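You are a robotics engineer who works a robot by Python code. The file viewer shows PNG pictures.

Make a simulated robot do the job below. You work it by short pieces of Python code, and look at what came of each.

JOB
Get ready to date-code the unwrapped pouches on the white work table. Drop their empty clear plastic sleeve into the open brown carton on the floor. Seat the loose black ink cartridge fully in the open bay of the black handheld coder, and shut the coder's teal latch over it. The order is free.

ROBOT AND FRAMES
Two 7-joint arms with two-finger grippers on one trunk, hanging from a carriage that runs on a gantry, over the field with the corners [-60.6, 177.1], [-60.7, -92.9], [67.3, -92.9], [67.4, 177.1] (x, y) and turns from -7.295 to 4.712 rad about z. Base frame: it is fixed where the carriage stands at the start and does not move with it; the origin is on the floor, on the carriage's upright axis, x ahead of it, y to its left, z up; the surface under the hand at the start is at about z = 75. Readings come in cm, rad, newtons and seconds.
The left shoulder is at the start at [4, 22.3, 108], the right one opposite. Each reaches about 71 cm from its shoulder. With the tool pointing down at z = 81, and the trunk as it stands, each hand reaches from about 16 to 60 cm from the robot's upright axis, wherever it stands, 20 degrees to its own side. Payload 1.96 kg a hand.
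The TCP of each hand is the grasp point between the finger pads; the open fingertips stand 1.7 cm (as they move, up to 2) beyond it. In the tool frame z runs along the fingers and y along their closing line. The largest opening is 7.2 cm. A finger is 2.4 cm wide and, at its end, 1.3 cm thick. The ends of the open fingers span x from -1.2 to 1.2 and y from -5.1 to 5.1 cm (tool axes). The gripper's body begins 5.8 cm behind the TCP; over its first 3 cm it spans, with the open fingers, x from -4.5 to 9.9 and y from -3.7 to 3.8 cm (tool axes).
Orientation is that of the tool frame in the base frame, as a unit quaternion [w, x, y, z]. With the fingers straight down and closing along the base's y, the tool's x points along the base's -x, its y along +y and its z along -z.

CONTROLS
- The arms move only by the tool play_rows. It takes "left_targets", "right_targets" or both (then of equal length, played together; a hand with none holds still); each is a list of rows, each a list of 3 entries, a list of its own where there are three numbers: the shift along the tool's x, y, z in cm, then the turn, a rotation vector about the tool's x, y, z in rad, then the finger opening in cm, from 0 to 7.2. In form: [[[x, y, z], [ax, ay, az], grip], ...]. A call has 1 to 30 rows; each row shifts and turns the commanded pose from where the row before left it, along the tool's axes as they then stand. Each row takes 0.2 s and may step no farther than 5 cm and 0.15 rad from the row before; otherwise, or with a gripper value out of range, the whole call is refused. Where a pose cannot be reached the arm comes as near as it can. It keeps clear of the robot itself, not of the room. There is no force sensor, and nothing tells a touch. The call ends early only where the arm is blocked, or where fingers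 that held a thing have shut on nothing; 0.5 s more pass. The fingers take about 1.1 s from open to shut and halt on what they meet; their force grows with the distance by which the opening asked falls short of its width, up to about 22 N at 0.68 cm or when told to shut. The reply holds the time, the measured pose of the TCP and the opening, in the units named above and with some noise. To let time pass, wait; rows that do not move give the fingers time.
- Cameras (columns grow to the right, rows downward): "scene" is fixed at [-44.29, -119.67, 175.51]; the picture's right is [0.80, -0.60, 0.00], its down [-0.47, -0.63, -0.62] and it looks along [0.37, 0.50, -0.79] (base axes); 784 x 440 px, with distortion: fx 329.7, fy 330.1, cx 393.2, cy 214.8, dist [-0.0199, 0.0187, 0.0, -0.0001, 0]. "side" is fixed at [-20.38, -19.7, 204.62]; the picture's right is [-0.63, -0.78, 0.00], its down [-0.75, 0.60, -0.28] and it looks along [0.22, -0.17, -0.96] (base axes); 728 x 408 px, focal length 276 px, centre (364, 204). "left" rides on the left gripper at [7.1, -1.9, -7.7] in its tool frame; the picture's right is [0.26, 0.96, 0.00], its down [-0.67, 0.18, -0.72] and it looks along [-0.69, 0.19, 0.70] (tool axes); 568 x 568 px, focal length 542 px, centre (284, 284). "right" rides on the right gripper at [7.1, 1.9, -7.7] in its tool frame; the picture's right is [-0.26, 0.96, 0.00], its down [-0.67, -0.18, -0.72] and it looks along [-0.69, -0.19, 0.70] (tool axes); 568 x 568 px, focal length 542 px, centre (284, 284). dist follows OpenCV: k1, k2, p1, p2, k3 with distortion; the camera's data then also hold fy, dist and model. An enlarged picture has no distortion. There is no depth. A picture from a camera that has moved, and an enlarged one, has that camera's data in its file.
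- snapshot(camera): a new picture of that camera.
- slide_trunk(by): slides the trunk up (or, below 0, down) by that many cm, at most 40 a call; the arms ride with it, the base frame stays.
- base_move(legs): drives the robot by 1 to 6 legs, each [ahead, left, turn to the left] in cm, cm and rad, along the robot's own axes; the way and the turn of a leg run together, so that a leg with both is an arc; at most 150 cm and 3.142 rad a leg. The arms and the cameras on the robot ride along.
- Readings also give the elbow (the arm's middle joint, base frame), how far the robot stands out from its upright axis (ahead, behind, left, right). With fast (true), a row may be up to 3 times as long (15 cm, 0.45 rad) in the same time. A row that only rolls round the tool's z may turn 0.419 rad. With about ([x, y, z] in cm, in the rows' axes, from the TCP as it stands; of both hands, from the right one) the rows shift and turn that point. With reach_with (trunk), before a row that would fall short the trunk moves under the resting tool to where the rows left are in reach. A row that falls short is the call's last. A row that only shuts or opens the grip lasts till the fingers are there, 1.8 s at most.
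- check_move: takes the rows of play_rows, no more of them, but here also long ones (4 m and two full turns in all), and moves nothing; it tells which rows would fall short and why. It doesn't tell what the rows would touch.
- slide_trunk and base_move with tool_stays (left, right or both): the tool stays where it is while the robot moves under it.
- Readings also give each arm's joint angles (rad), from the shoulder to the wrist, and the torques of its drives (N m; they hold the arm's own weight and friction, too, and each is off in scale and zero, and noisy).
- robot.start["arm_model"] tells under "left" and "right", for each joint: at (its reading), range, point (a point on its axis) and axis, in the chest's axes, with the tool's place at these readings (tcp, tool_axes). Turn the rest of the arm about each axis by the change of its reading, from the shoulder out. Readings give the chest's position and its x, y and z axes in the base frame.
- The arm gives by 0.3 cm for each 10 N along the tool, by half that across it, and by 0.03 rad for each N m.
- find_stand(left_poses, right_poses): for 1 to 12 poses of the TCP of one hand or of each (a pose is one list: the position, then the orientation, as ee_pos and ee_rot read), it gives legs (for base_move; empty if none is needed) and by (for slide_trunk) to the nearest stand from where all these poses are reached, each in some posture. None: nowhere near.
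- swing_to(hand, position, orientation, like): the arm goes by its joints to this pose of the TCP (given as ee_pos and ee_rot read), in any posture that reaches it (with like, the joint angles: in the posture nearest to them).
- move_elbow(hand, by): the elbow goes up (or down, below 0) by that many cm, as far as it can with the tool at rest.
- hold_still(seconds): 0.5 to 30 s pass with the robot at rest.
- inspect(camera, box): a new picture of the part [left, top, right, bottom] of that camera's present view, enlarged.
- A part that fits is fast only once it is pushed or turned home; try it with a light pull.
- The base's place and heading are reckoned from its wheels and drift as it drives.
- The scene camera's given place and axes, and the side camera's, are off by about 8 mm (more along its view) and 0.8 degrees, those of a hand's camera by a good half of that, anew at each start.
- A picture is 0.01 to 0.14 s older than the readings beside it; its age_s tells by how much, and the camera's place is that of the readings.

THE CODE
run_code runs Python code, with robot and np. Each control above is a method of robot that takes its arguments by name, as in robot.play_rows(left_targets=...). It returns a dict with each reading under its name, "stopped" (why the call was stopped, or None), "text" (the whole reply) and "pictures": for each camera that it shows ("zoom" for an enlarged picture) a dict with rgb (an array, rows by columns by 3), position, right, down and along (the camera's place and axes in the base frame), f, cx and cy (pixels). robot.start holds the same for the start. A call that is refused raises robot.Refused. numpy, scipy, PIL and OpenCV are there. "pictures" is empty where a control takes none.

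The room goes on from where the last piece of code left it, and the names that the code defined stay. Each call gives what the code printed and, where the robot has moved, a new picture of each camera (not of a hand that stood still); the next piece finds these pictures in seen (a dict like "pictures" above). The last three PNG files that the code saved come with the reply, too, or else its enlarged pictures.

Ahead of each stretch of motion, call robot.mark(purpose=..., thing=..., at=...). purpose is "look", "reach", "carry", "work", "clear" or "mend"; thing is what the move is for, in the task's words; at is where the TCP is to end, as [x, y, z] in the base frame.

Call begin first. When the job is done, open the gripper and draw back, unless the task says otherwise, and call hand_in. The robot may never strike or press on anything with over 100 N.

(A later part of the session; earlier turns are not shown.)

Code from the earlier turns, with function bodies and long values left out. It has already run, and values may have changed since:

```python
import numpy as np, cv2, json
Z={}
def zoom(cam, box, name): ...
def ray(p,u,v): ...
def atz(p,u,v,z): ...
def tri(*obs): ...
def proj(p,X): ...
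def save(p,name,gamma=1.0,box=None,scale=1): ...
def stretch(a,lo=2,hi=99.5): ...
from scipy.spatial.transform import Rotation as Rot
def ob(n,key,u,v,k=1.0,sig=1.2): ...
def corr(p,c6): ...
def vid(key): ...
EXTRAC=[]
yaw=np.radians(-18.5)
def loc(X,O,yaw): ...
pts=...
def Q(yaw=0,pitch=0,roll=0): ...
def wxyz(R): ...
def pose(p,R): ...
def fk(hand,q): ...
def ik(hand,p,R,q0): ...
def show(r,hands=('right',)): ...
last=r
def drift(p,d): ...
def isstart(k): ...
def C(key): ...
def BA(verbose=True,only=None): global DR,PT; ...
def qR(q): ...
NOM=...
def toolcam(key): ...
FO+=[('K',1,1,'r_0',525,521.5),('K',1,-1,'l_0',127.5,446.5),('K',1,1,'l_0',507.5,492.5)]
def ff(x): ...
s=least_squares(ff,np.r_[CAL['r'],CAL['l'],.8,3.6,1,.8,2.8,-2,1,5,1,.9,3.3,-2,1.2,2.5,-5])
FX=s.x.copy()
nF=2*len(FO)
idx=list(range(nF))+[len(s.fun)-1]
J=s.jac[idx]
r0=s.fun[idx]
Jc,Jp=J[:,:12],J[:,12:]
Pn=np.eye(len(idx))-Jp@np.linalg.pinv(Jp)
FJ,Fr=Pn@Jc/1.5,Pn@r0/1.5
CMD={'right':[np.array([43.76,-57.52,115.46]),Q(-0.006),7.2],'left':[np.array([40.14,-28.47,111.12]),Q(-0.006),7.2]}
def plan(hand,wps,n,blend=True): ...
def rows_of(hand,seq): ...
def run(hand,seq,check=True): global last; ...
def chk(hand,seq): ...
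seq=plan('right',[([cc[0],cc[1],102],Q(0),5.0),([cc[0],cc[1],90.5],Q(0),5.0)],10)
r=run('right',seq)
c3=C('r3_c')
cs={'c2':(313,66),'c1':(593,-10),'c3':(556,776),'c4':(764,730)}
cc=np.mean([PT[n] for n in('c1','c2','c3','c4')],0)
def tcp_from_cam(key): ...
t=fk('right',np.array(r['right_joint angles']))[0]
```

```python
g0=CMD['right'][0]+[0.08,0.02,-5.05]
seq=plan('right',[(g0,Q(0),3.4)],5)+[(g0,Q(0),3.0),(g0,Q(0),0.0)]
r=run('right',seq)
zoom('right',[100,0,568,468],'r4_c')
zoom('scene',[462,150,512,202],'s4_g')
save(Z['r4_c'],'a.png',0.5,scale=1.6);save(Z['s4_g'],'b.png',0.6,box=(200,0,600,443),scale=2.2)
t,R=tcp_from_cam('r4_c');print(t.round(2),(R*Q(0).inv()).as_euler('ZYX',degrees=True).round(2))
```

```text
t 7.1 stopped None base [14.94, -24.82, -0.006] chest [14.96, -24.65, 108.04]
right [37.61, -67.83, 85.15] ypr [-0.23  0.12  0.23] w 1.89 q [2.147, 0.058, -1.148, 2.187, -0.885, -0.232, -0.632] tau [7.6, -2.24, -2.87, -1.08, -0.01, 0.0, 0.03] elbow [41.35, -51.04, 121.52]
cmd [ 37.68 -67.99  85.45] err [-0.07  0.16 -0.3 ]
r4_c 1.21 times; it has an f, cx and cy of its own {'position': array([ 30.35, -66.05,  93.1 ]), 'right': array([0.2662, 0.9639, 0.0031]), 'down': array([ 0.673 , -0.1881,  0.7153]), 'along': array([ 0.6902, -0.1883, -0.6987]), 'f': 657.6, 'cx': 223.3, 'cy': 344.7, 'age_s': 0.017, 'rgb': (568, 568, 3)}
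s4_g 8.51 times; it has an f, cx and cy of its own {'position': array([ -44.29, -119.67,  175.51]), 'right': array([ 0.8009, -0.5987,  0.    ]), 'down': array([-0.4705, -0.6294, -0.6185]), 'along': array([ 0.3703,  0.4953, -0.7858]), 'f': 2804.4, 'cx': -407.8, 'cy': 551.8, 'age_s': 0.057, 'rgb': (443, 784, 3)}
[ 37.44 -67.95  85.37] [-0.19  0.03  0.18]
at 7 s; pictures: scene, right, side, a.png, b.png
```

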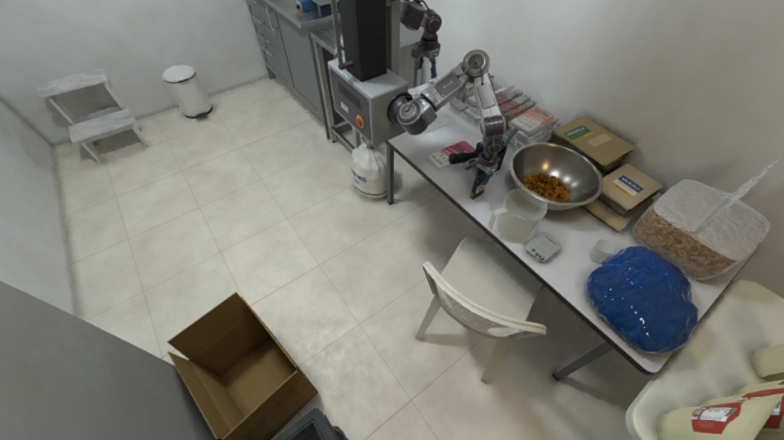

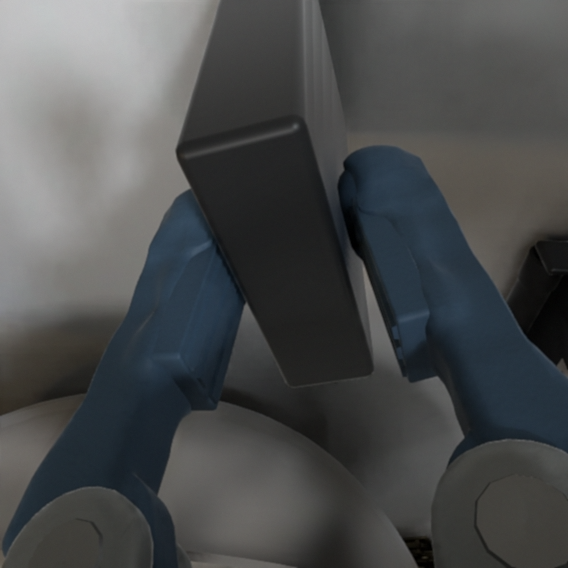

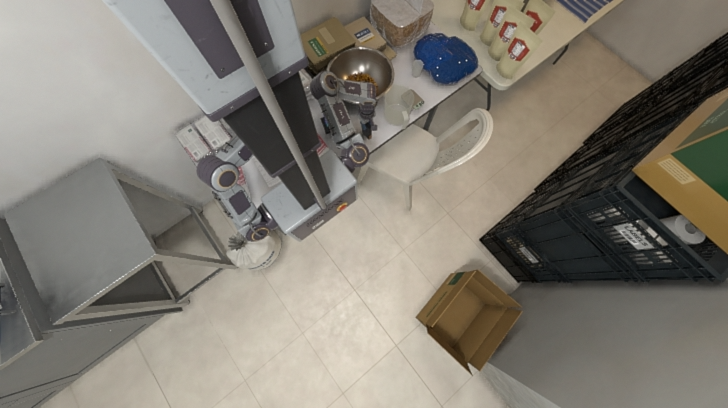

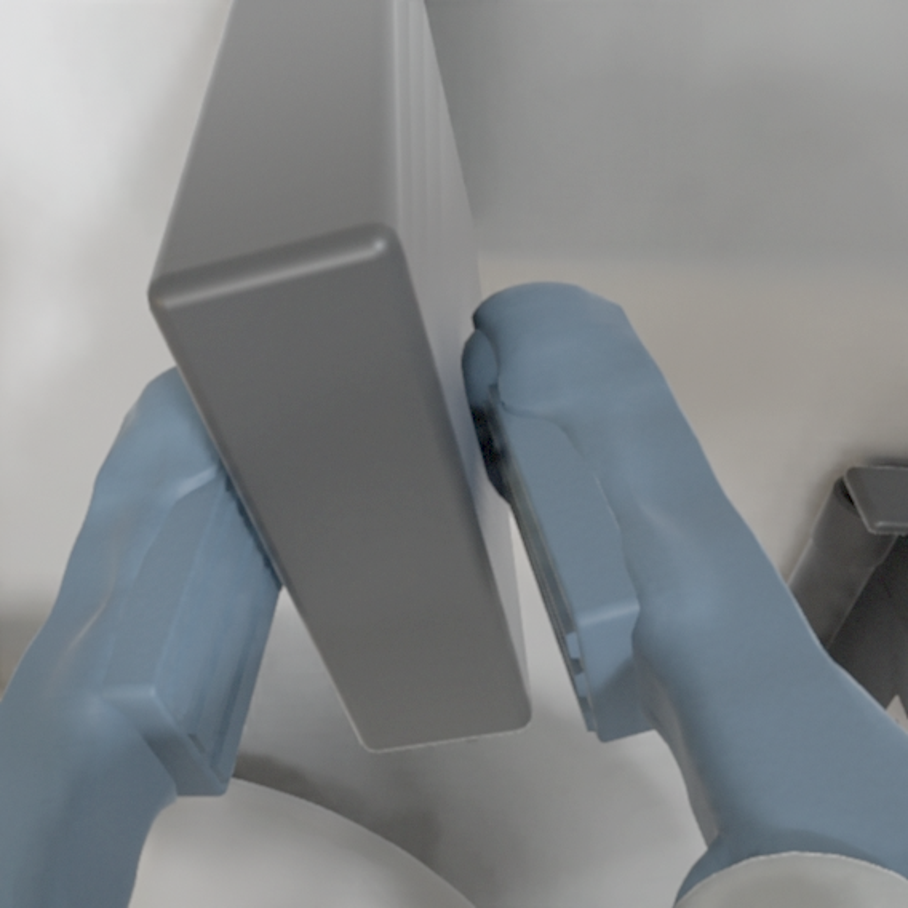

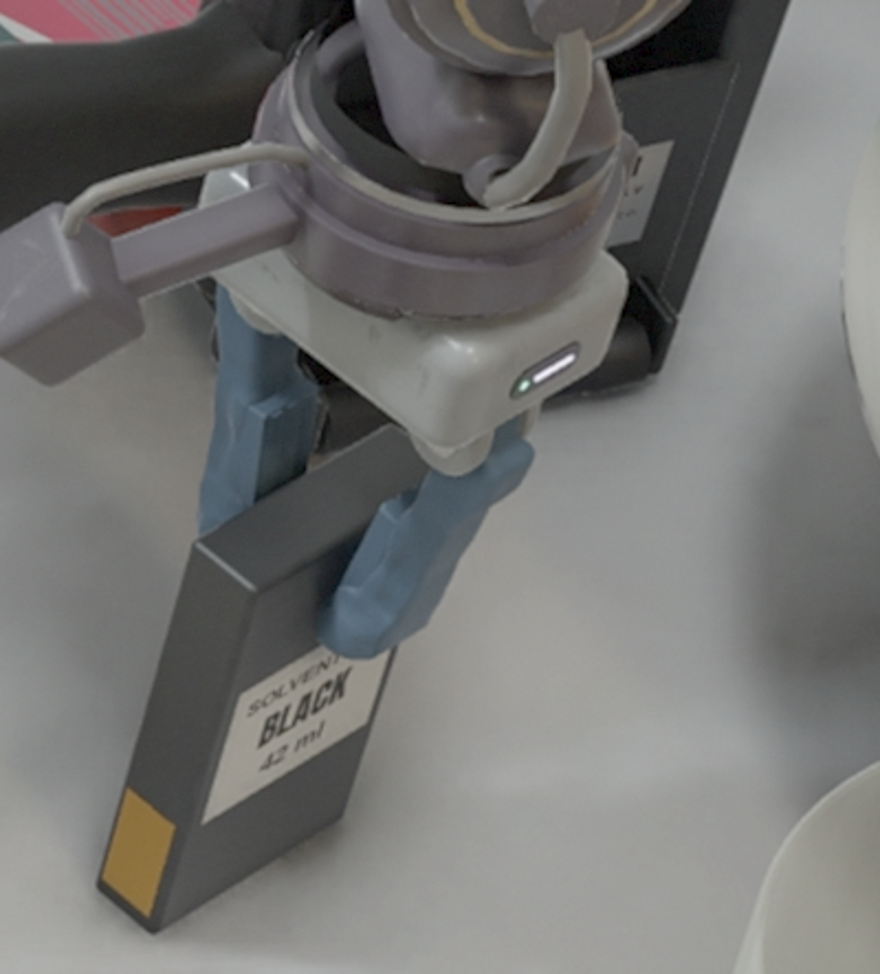

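```python
c4=C('r4_c')
cs={'c2':(157,293),'c1':(389,232),'c3':(369,750),'c4':(528,724)}
for n,(u,v) in cs.items(): print(n,atz(c4,u/1.6,v/1.6,85.75).round(2),PT[n].round(2))
s4=C('s4_g')
for n,(u,v) in {'c1':(196,541),'c2':(252,590),'cb1':(97,883),'cb2':(154,932)}.items(): print(n,((proj(s4,PT[n])-[200,0])*2.2).round(0),(u,v))
for n,(u,v) in cs.items(): ob(n,'r4_c',u,v,1.6,sig=4)
BA(only=['c1','c2','c3','c4','cb1','red','ring','blk'])
cc=np.mean([PT[n] for n in('c1','c2','c3','c4')],0);print('cart',cc)
d=PT['blk']-PT['ring'];print('yaw knobs',np.degrees(np.arctan2(d[1],d[0])))
rc=C('r2_c');sC,dC=C('s_coder'),C('d_coder2')
def L(X): return loc(X,O,yaw).round(2)
O=np.array([54.3,-59.6,0]);yaw=np.radians(-18.8)
for n,uv,z in [('near edge',[(330,231),(500,239)],84.8),('outer wall in',[(317,245),(287,750)],83.5),('outer wall out',[(284,245),(257,785)],83.5),('hinge blk',[(290,875),(460,884)],85.85),('body foot',[(490,245),(476,365)],75.7),('body top',[(567,100),(486,990)],87.0),('body other',[(975,40),(800,1000)],87.0),('body far',[(530,1047),(740,1057)],87.1),('floor lip',[(320,348),(470,362)],75.7),('far foot',[(320,464),(450,470)],75.7),('near blk sides',[(292,180),(548,180)],84.75),('hinge blk sides',[(264,880),(478,890)],85.8)]:
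    print(n,[L(atz(rc,u/2,v/2,z)) for u,v in uv])
for n,(a,b) in pts.items():
    X,e=tri((sC,200+a[0]/2.2,30+a[1]/2.2),(dC,200+b[0]/2.2,b[1]/2.2));print(n,L(X))
print('pin',L(tri((sC,200+590/2.2,30+376/2.2),(rc,265/2,965/2))[0]),tri((sC,200+590/2.2,30+376/2.2),(rc,265/2,965/2))[1])
print('catch',L(tri((sC,200+269/2.2,30+409/2.2),(dC,200+405/2.2,569/2.2),(rc,440/2,180/2))[0]))
for n in('red','ring','blk'):print(n,L(PT[n]))
```

```text
c2 [ 34.5  -68.83  85.75] [ 34.54 -68.76  85.78]
c1 [ 34.48 -67.11  85.75] [ 34.61 -67.04  85.76]
c3 [ 40.41 -68.88  85.75] [ 40.38 -68.8   85.74]
c4 [ 40.36 -67.12  85.75] [ 40.41 -67.05  85.72]
c1 [195. 541.] (196, 541)
c2 [254. 590.] (252, 590)
cb1 [ 98. 887.] (97, 883)
cb2 [155. 933.] (154, 932)
s [ 0.0244 -0.1311 -0.555   0.0044  0.0025 -0.0063] [0.3048 0.3129 0.3992 0.0024 0.0023 0.0022]
d [ 0.1417  0.0051  0.4015  0.0015  0.001  -0.0053] [0.397  0.3308 0.4061 0.0024 0.0029 0.0022]
r [-0.     -0.0804  1.0509  0.0066 -0.0197 -0.0088] [0.0277 0.1636 0.1923 0.0025 0.0026 0.0022]
l [-0.3783  0.1886 -0.0563 -0.0017 -0.0023  0.0043] [0.0382 0.1623 0.2035 0.003  0.0032 0.0023]
drift [-0.0783  0.0048  0.0001]
blk [ 56.76 -57.34  88.21] [0.21 0.08 0.25] [0.5, 0.1, 0.2]
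c1 [ 34.54 -67.07  85.75] [0.16 0.06 0.23] [1.6, 0.8, 0.6, 1.1]
c2 [ 34.49 -68.79  85.77] [0.16 0.07 0.22] [0.5, 0.2, 0.4, 0.1]
c3 [ 40.32 -68.83  85.75] [0.18 0.07 0.22] [0.5, 0.1, 0.2, 0.6]
c4 [ 40.34 -67.08  85.73] [0.19 0.07 0.22] [0.2, 0.3, 0.6, 0.3]
cb1 [ 34.55 -67.09  75.09] [0.19 0.1  0.22] [0.2, 0.5]
red [ 53.79 -56.32  87.61] [0.2  0.08 0.25] [1.1, 0.1, 0.4]
ring [ 50.62 -55.24  87.79] [0.19 0.08 0.25] [0.9, 0.6, 0.1]
cart [ 37.4230693  -67.94238737  85.75165103]
yaw knobs -18.902322783614142
near edge [array([-3.21, -1.1 , 84.8 ]), array([-3.22,  0.61, 84.8 ])]
outer wall in [array([-2.57, -1.21, 83.5 ]), array([ 3.13, -1.22, 83.5 ])]
outer wall out [array([-2.55, -1.55, 83.5 ]), array([ 3.59, -1.55, 83.5 ])]
hinge blk [array([ 3.4 , -1.14, 85.85]), array([ 3.4 ,  0.76, 85.85])]
body foot [array([ 0.27,  1.08, 75.7 ]), array([ 1.77,  1.04, 75.7 ])]
body top [array([-5.33,  0.97, 87.  ]), array([ 4.03,  1.08, 87.  ])]
body other [array([-6.04,  4.64, 87.  ]), array([ 3.95,  4.57, 87.  ])]
body far [array([ 4.66,  1.63, 87.1 ]), array([ 4.65,  3.99, 87.1 ])]
floor lip [array([ 1.67, -0.98, 75.7 ]), array([ 1.74,  0.96, 75.7 ])]
far foot [array([ 3.17, -0.89, 75.7 ]), array([ 3.16,  0.82, 75.7 ])]
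near blk sides [array([-3.66, -1.51, 84.75]), array([-3.8 ,  1.04, 84.75])]
hinge blk sides [array([ 3.51, -1.43, 85.8 ]), array([ 3.49,  0.97, 85.8 ])]
ltip+ [ 6.62  0.66 94.51]
ltip- [ 6.64 -1.08 94.61]
tab- [ 7.59 -1.12 94.28]
lbase+ [ 3.85  0.74 86.53]
lbase- [ 3.52 -1.02 86.84]
hb+ [ 3.48  0.8  85.66]
hb- [ 3.24 -1.29 85.9 ]
catch+ [-4.45  0.31 86.68]
catch- [-4.49 -0.61 86.67]
nb_near- [-6.53 -1.38 84.83]
nb_bay- [-3.47 -1.53 84.83]
body n- [-6.54  1.26 87.11]
body n+ [-6.52  4.3  86.99]
body f- [ 4.4   1.22 87.02]
body f+ [ 4.65  4.35 86.88]
wall f [ 3.53 -1.55 83.49]
pin [ 4.08 -1.38 86.61] [0.01, 0.01]
catch [-4.45 -0.13 86.67]
red [-1.54  2.94 87.61]
ring [-4.89  2.94 87.79]
blk [ 1.6   2.93 88.21]
at 7 s; pictures: none, as the robot has not moved
```

```python
def W(u,v,z):
    c,s=np.cos(yaw),np.sin(yaw);return np.array([O[0]+c*u-s*v,O[1]+s*u+c*v,z])
off=np.array([0.15,-0.04,0.0]);Rb=Q(np.radians(-18.6))
bay=W(0.02,-0.14,0)+off
robot.mark(purpose='carry',thing='black ink cartridge',at=[float(bay[0]),float(bay[1]),90.0])
p=CMD['right'][0]
seq=plan('right',[([p[0],p[1],95],Q(0),0),([p[0]+4,p[1]+1.5,101],Q(-0.1),0),([bay[0],bay[1],101.5],Rb,0),([bay[0],bay[1],98.3],Rb,0)],15)
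for a in seq: print(L(a[0]),end='')
print()
r=run('right',seq)
def look(tag,sbox=[466,112,526,176],rbox=[100,0,568,468]):
    zoom('right',rbox,'r'+tag);zoom('scene',sbox,'s'+tag)
    save(Z['r'+tag],'a.png',0.5,scale=1.6);save(Z['s'+tag],'b.png',0.55,box=(200,0,600,443),scale=2.2)
    t,R=tcp_from_cam('r'+tag);print('tcp cam',t.round(2),L(t),(R*Q(0).inv()).as_euler('ZYX',degrees=True).round(2))
def zoom(cam, box, name):
    r=robot.inspect(camera=cam, box=box);p=r['pictures']['zoom']; Z[name]=p;return p
look('5')
```

```text
[-13.03 -13.29  86.27][-13.01 -13.28  87.63][-12.94 -13.23  89.47][-12.79 -13.1   91.75][-12.47 -12.84  94.35][-11.79 -12.28  97.08][-10.39 -11.06  99.29][ -8.5   -9.22 100.49][ -6.55  -7.22 101.05][ -4.68  -5.25 101.25][ -2.98  -3.46 101.21][ -1.53  -1.94 100.87][ -0.45  -0.79 100.14][ 0.08 -0.23 99.11][ 0.17 -0.13 98.3 ]
t 10.6 stopped None base [14.94, -24.82, -0.006] chest [14.95, -24.65, 107.98]
right [54.21, -59.85, 98.16] ypr [-18.64  -0.11   0.02] w 1.89 q [2.431, -0.159, -0.86, 1.669, -0.951, -0.792, 0.436] tau [9.71, -1.99, -2.39, -2.93, 0.07, 0.04, 0.01] elbow [37.34, -45.05, 126.55]
cmd [ 54.42 -59.78  98.3 ] err [-0.21 -0.07 -0.14]
tcp cam [ 54.31 -59.86  98.25] [ 0.09 -0.24 98.25] [-18.58  -0.03  -0.03]
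at 11 s; pictures: scene, right, side, a.png, b.png
```

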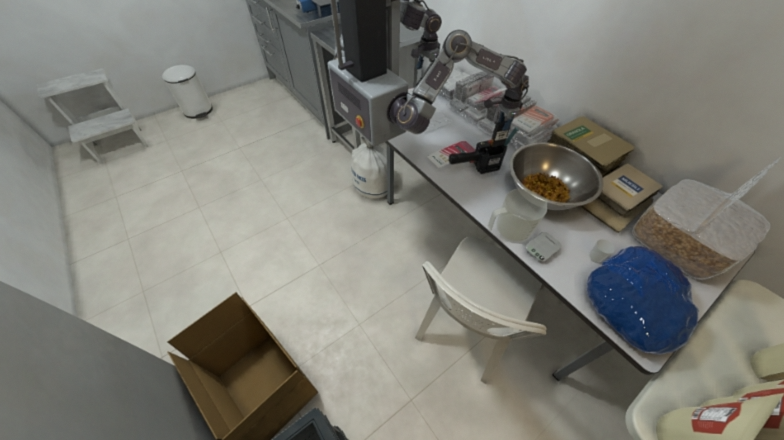

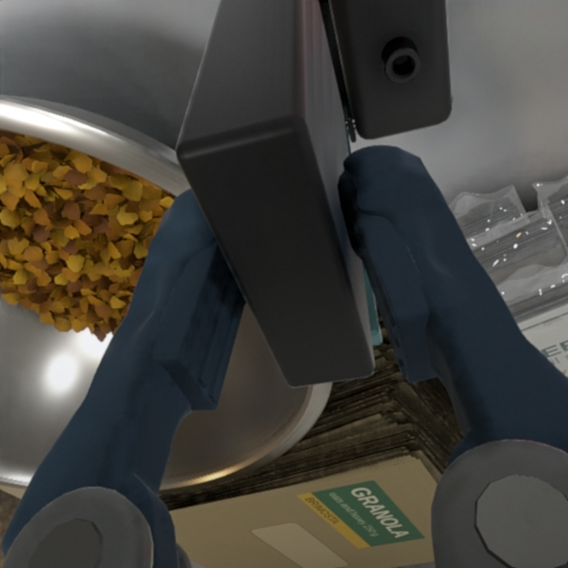

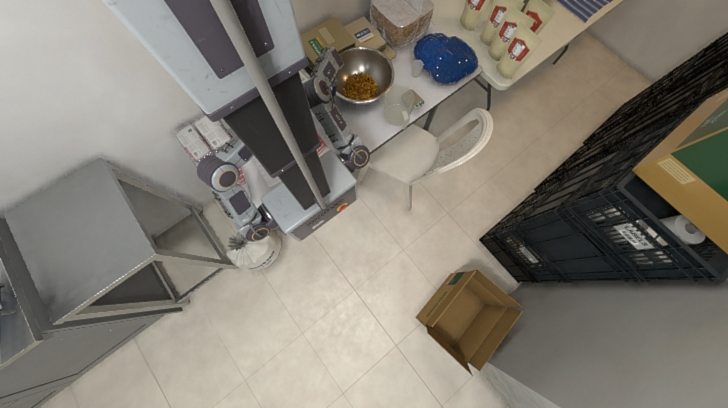

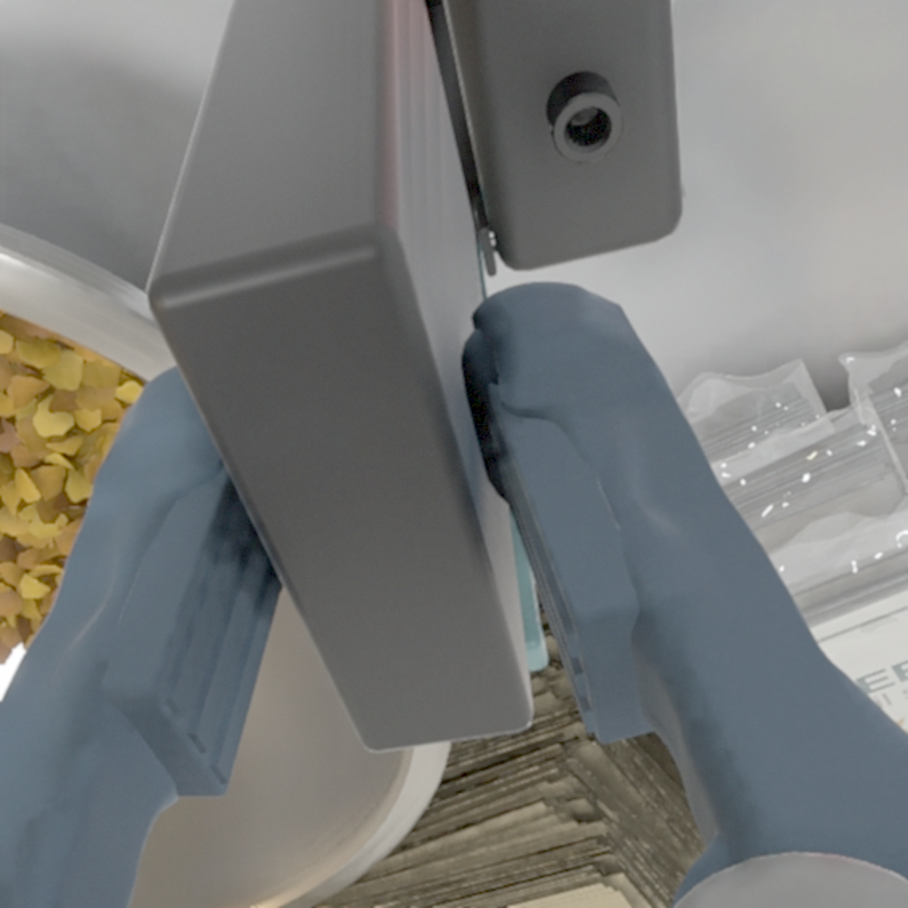

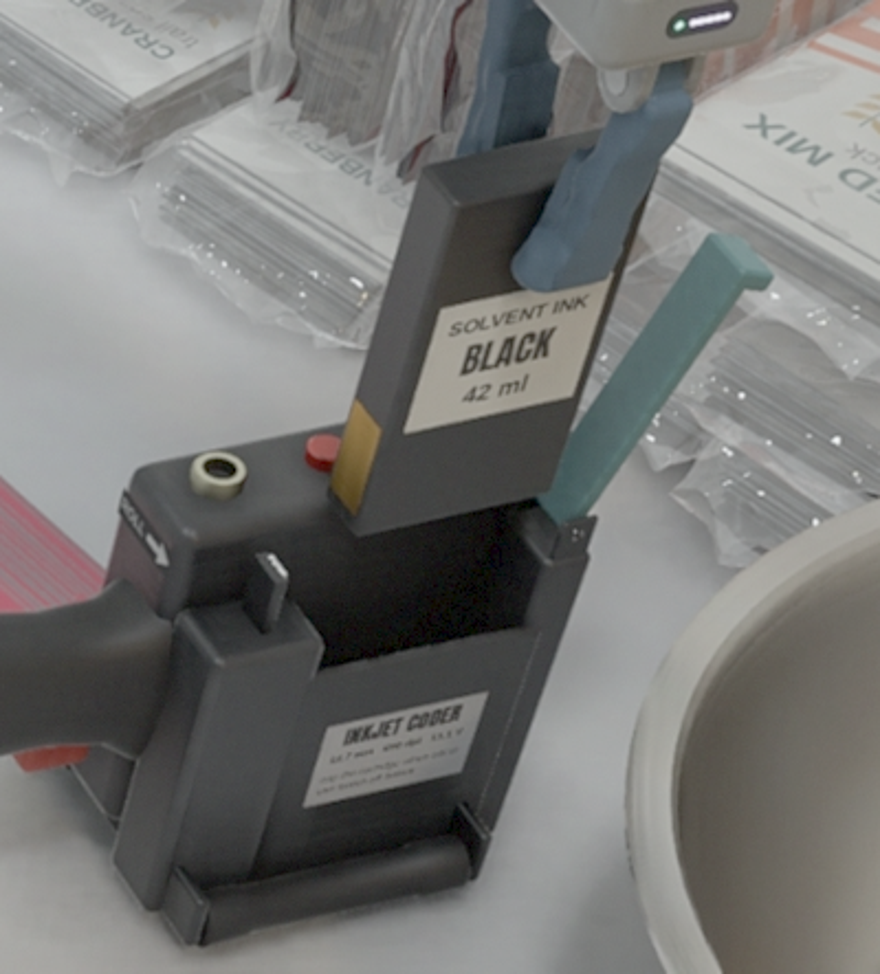

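```python
r5,s5=C('r5'),C('s5')
print('blk',L(atz(r5,587/1.6,127/1.6,88.21)),L(PT['blk']))
print('hinge ear',L(atz(r5,491/1.6,272/1.6,87.0)),L(atz(rc,467/2,1033/2,87.0)))
print('latch tab',L(atz(r5,547/1.6,665/1.6,94.3)))
t4,R4=tcp_from_cam('r4_c');t5,R5=tcp_from_cam('r5')
for n,(u,v) in {'c1':(426,168),'c2':(458,205),'cb1':(330,497),'cb2':(359,534)}.items():
    X=t5+R5.apply(R4.inv().apply(PT[n]-t4))
    print(n,L(X),((proj(s5,X)-[200,0])*2.2).round(0),(u,v),L(atz(s5,200+u/2.2,v/2.2,X[2])))
print('far bottom',L(atz(s5,200+550/2.2,491/2.2,87.97)))
```

```text
blk [ 1.62  2.76 88.21] [ 1.6   2.93 88.21]
hinge ear [ 4.55  0.74 87.  ] [ 4.59  0.92 87.  ]
latch tab [ 7.57  0.61 94.3 ]
c1 [-2.81  0.62 98.62] [430. 170.] (426, 168) [-2.87  0.74 98.62]
c2 [-2.85 -1.1  98.66] [463. 209.] (458, 205) [-2.89 -0.92 98.66]
cb1 [-2.79  0.56 87.97] [333. 502.] (330, 497) [-2.78  0.75 87.97]
cb2 [-2.74 -1.14 87.97] [365. 540.] (359, 534) [-2.78 -0.87 87.97]
far bottom [ 3.06 -0.82 87.97]
at 11 s; pictures: none, as the robot has not moved
```

```python
def dW(u,v,z): return W(u,v,z)-W(0,0,0)
p=CMD['right'][0]
seq=plan('right',[(p+dW(-0.08,-0.04,-0.8),Rb,0),(p+dW(-0.08,-0.04,-1.6),Rb,0),(p+dW(-0.08,-0.04,-5.1),Rb,0)],9)
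r=run('right',seq);look('6')
```

```text
t 12.8 stopped None base [14.94, -24.82, -0.006] chest [14.95, -24.65, 107.98]
right [54.28, -59.83, 92.88] ypr [-18.64  -0.11   0.02] w 1.89 q [2.32, -0.164, -0.838, 1.719, -0.888, -0.648, 0.386] tau [10.41, -1.59, -2.66, -2.61, 0.05, 0.05, 0.04] elbow [39.07, -44.91, 124.49]
cmd [ 54.34 -59.79  93.2 ] err [-0.06 -0.04 -0.32]
tcp cam [ 54.26 -59.85  93.16] [ 0.04 -0.25 93.16] [-18.56  -0.05   0.12]
at 13 s; pictures: scene, right, side, a.png, b.png
```

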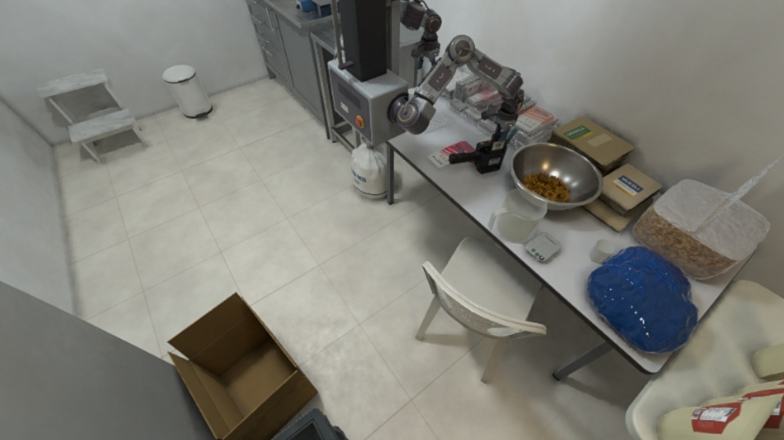

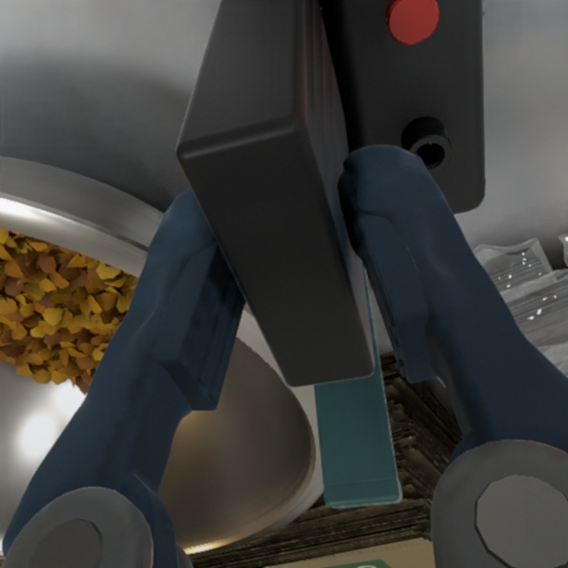

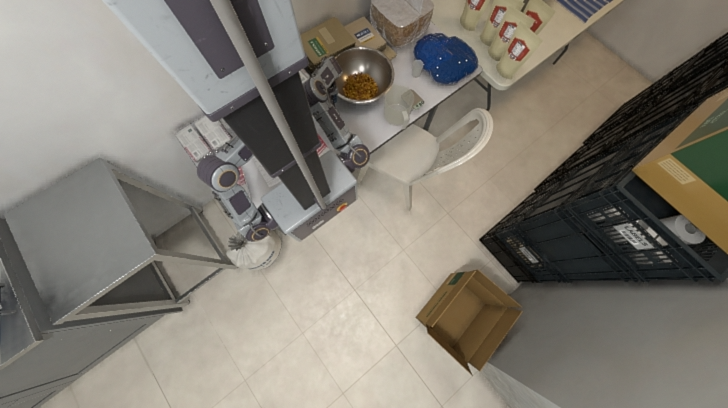

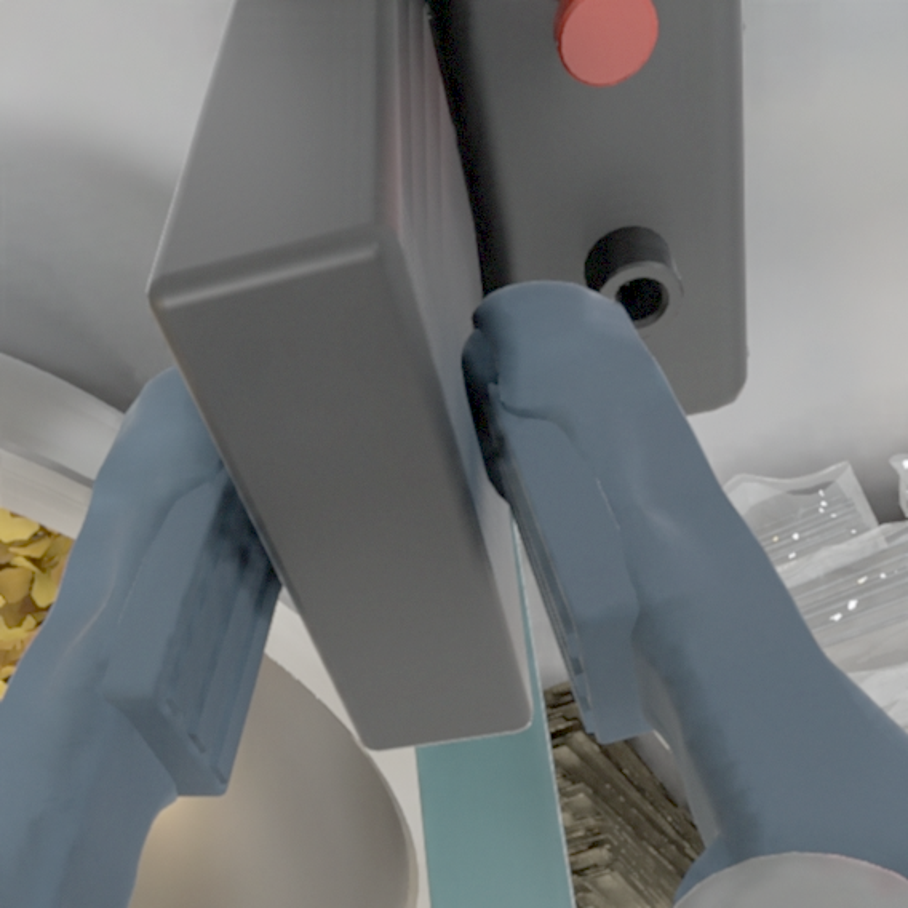

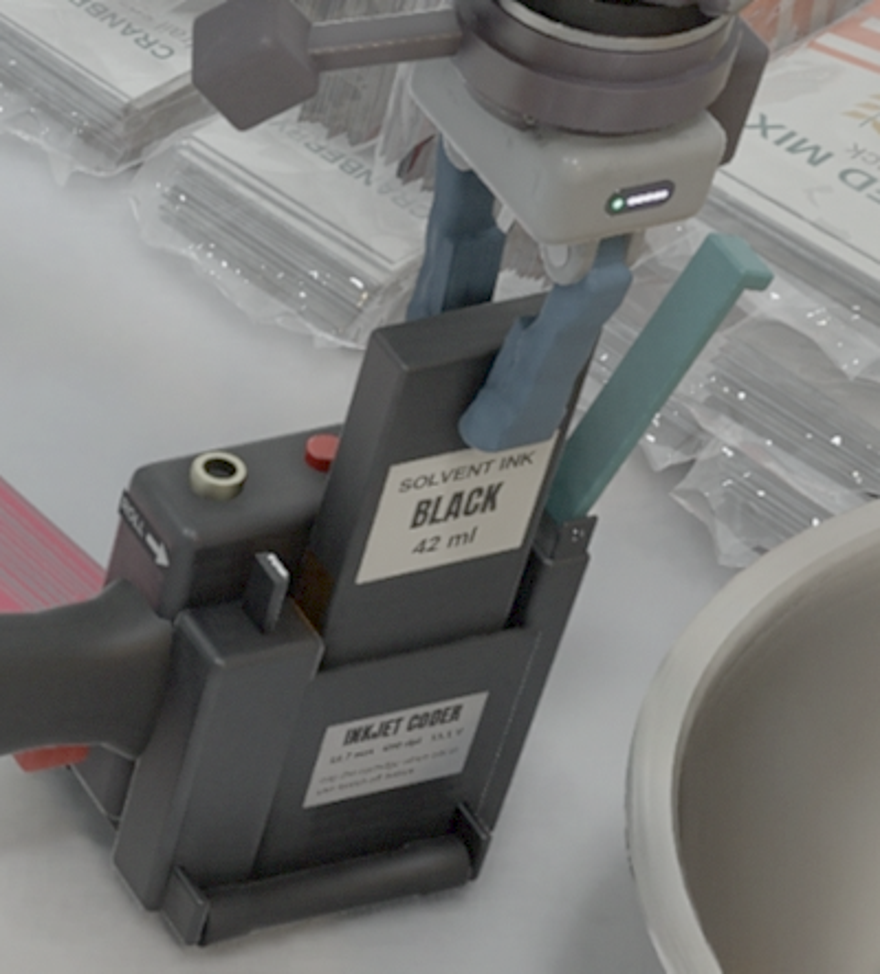

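```python
p=CMD['right'][0]+[0,0,-3.1]
seq=plan('right',[(p,Rb,0)],5)
seq+=[(p,Rb,2.5)]
r=run('right',seq);look('7')
```

```text
t 14.5 stopped None base [14.94, -24.82, -0.006] chest [14.95, -24.65, 107.98]
right [54.23, -59.79, 89.93] ypr [-18.64  -0.09   0.13] w 2.49 q [2.248, -0.155, -0.817, 1.73, -0.852, -0.569, 0.365] tau [10.52, -1.55, -2.73, -2.2, 0.0, -0.02, 0.04] elbow [40.44, -45.03, 122.97]
cmd [ 54.34 -59.79  90.1 ] err [-0.11  0.   -0.17]
tcp cam [ 54.12 -59.67  89.96] [-0.14 -0.12 89.96] [-18.54   0.1   -0.02]
at 15 s; pictures: scene, right, side, a.png, b.png
```

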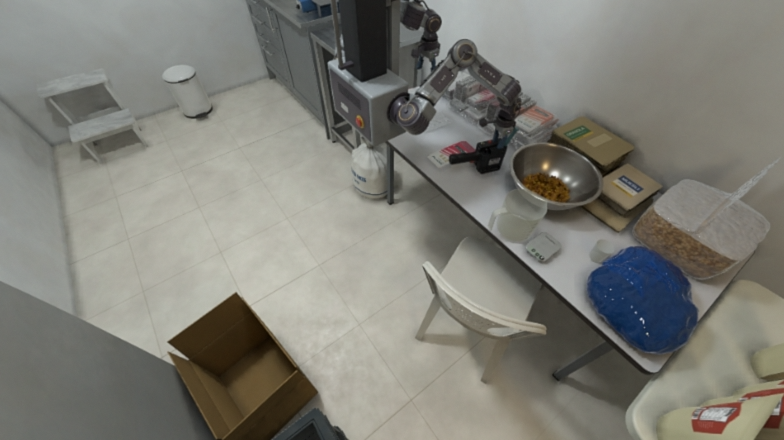

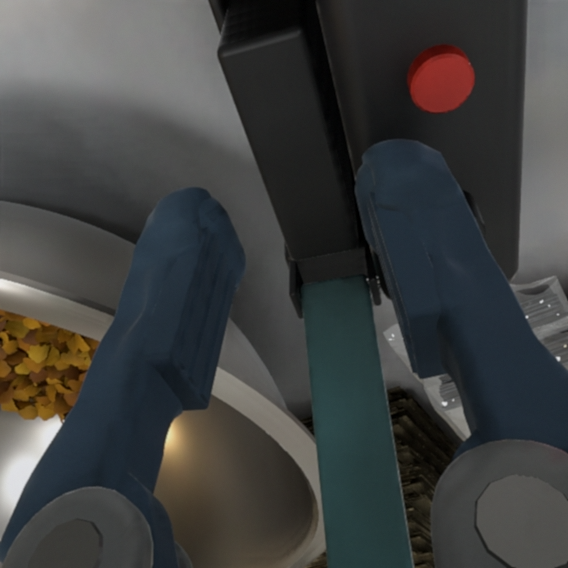

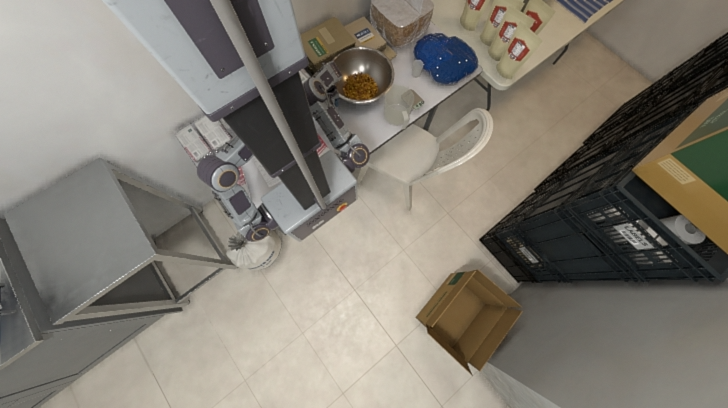

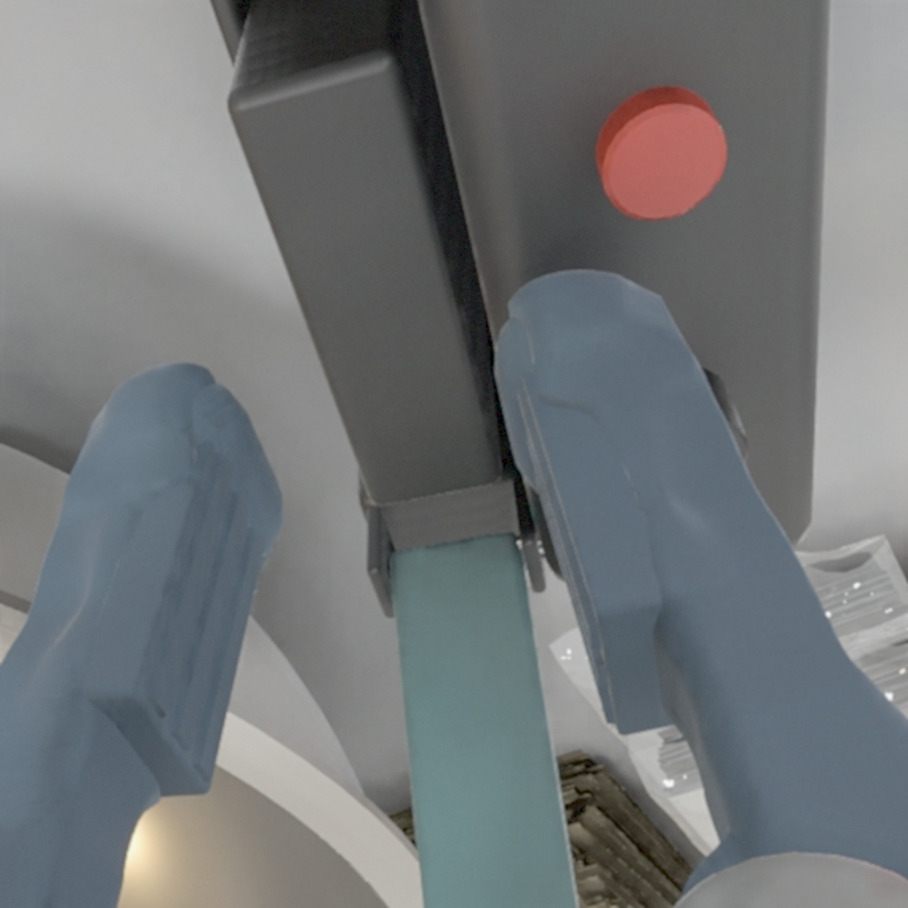

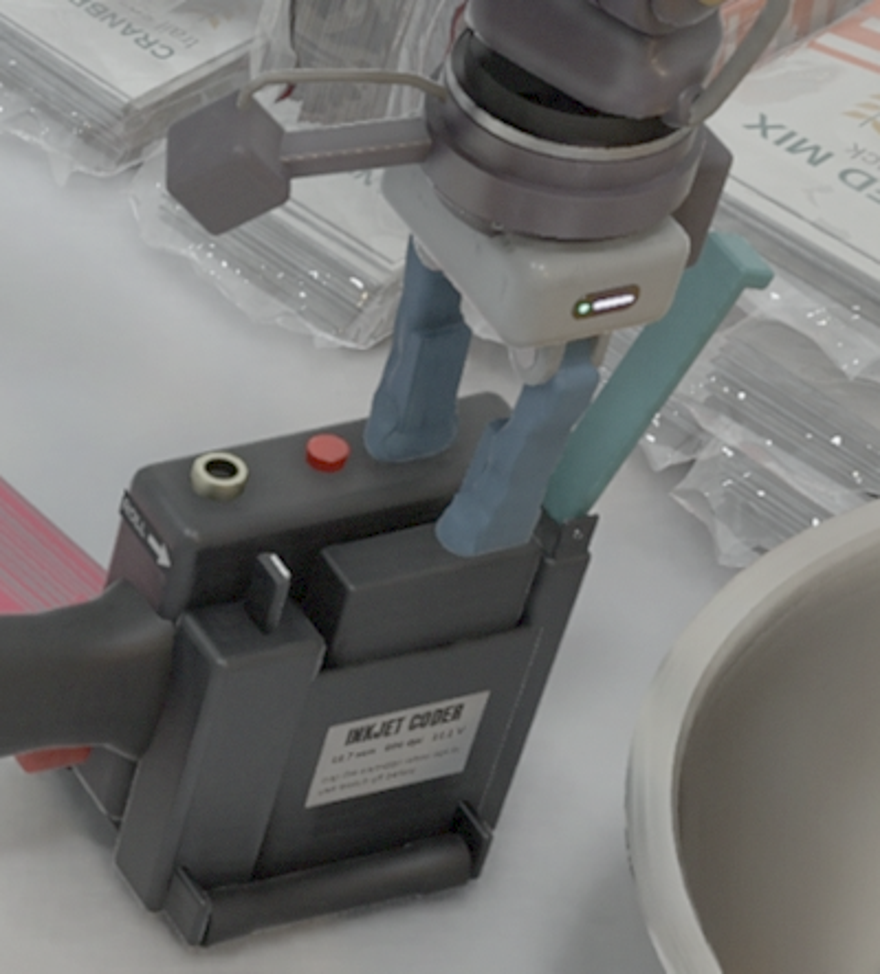

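```python
r7,s7=C('r7'),C('s7')
def T2(rk,a,sk,b,ra=1.6):
    X,e=tri((C(rk),a[0]/ra,a[1]/ra),(C(sk),200+b[0]/2.2,b[1]/2.2));return L(X),e
print('c1',T2('r7',(388,58),'s7',(323,551)))
print('c2',T2('r7',(235,102),'s7',(352,591)))
print('red',T2('r7',(665,161),'s7',(328,448)))
print('pin+',L(atz(r7,527/1.6,543/1.6,86.6)))
for z in(85.8,86.1,86.4): print(z,[L(atz(r7,u/1.6,v/1.6,z)) for u,v in[(388,58),(235,102),(376,504),(502,479)]])
zoom('right',[230,200,568,568],'r7b');zoom('scene',[495,122,525,152],'s7b')
save(Z['r7b'],'a.png',0.5,scale=1.6);save(Z['s7b'],'b.png',0.55,box=(170,0,620,443),scale=2);save(Z['r2_l'],'c.png',0.6,scale=1.6)
```

```text
c1 (array([-2.69,  0.58, 86.19]), [0.06, 0.06])
c2 (array([-2.64, -1.05, 86.09]), [0.06, 0.06])
red (array([-1.7 ,  2.91, 87.68]), [0.07, 0.07])
pin+ [ 3.82  0.9  86.6 ]
85.8 [array([-2.62,  0.57, 85.8 ]), array([-2.6 , -1.09, 85.8 ]), array([ 3.31, -1.12, 85.8 ]), array([ 3.29,  0.71, 85.8 ])]
86.1 [array([-2.73,  0.59, 86.1 ]), array([-2.71, -1.02, 86.1 ]), array([ 3.04, -1.04, 86.1 ]), array([ 3.02,  0.73, 86.1 ])]
86.4 [array([-2.83,  0.62, 86.4 ]), array([-2.82, -0.95, 86.4 ]), array([ 2.78, -0.97, 86.4 ]), array([ 2.76,  0.76, 86.4 ])]
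at 15 s; pictures: a.png, b.png, c.png
```

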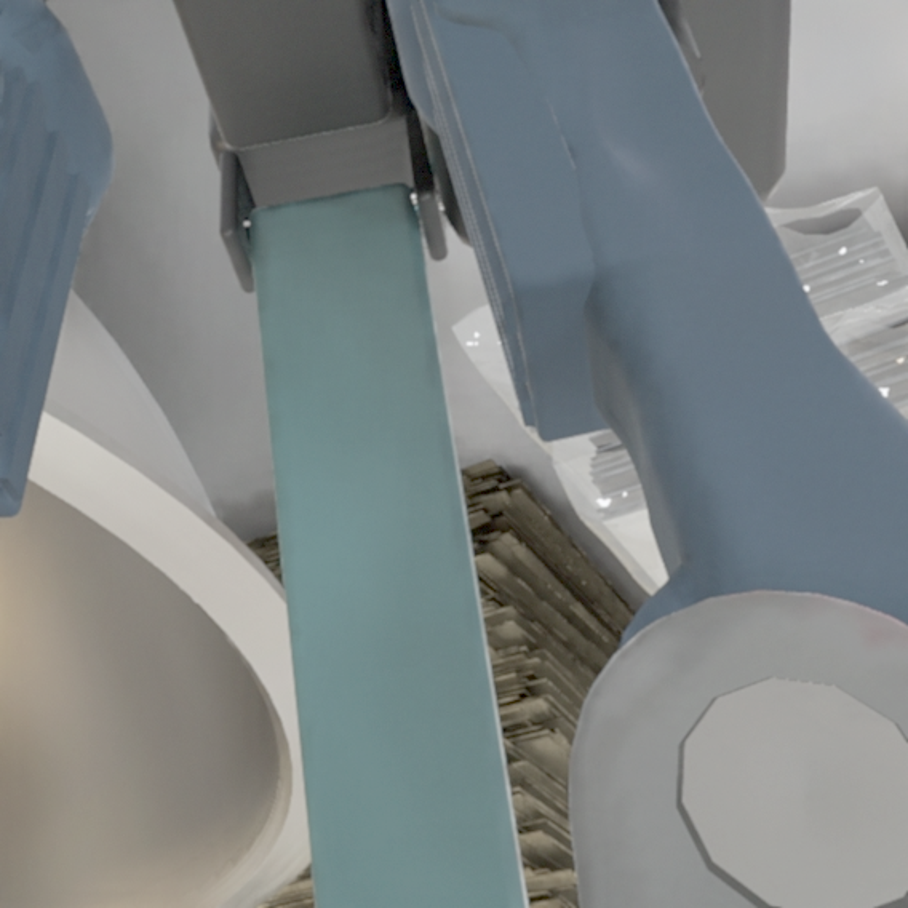

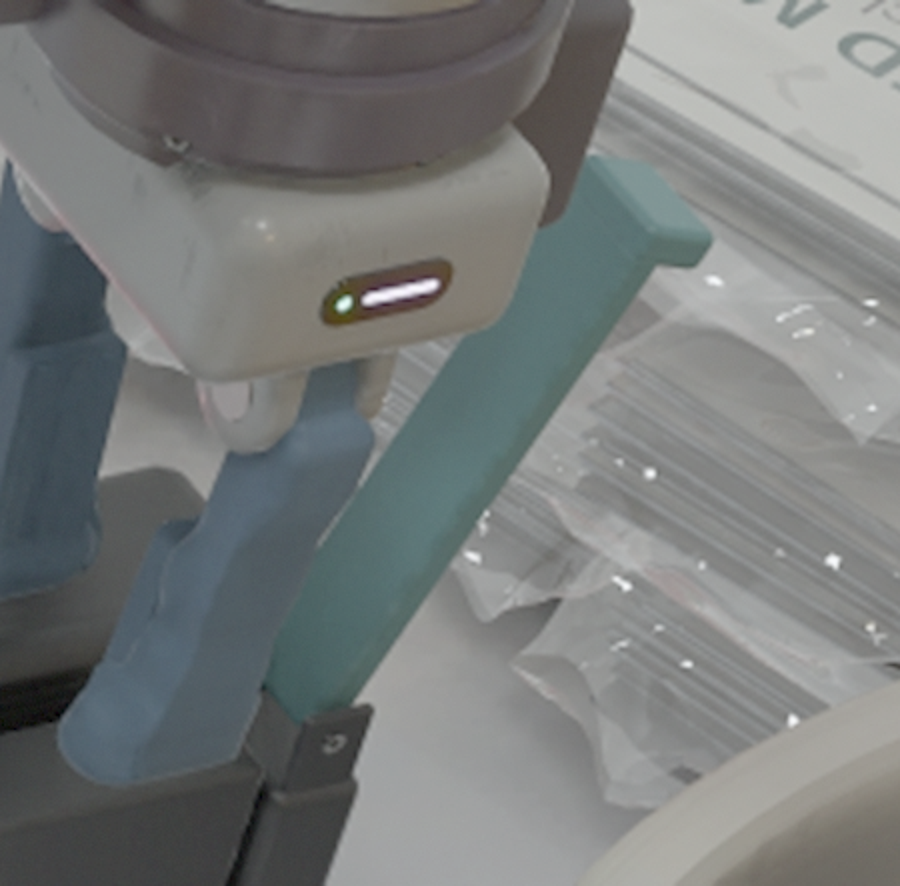

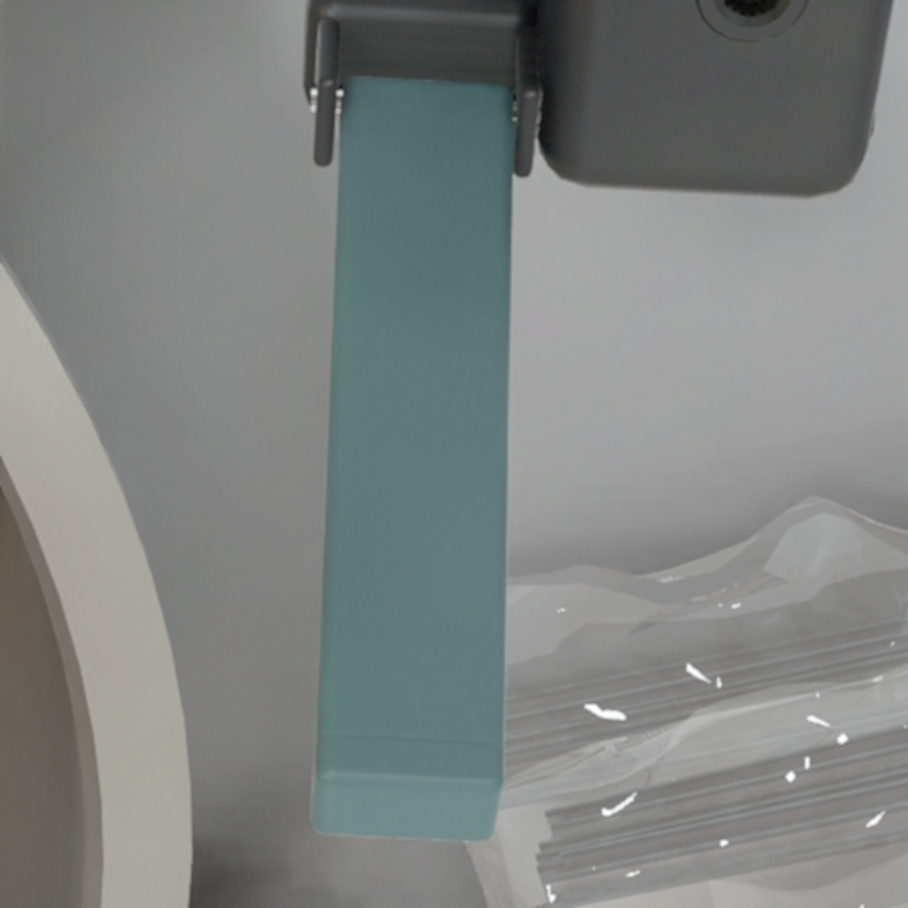

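```python
def force(hand,r,r0):
    q=np.array(r[hand+'_joint angles']);t,R,P,A=fk(hand,q)
    J=np.array([np.cross(A[i],(t-P[i])/100) for i in range(7)])
    d=np.array(r[hand+'_joint torques'])-np.array(r0[hand+'_joint torques'])
    return -np.linalg.lstsq(J,d,rcond=None)[0].round(1)
free=last
p=CMD['right'][0];print(L(p))
p1=p+dW(-0.1,-0.85,0)
robot.mark(purpose='work',thing='black ink cartridge',at=[float(p1[0]),float(p1[1]),87.6])
seq=[(p+dW(-0.03,-0.25,0),Rb,0),(p+dW(-0.07,-0.55,-0.1),Rb,0),(p+dW(-0.1,-0.78,-0.35),Rb,0)]+[(p1+[0,0,dz],Rb,0) for dz in(-0.8,-1.3,-1.7,-2.0,-2.25,-2.45,-2.6)]
r=run('right',seq);print('F',force('right',r,free));look('8')
```

```text
[ 0.09 -0.17 90.1 ]
t 16.8 stopped None base [14.93, -24.82, -0.006] chest [14.89, -24.65, 108.21]
right [53.82, -60.8, 87.84] ypr [-18.64  -0.09   0.13] w 0.0 q [2.197, -0.124, -0.813, 1.728, -0.829, -0.518, 0.33] tau [6.15, -0.12, -1.05, -1.53, 0.41, 0.83, 0.04] elbow [41.2, -45.51, 121.7]
cmd [ 53.97 -60.56  87.5 ] err [-0.15 -0.24  0.34]
F [-4.3  2.4 15.2]
tcp cam [ 53.84 -60.81  88.03] [-0.04 -1.3  88.03] [-18.57   0.     0.15]
at 17 s; pictures: scene, right, side, a.png, b.png
```

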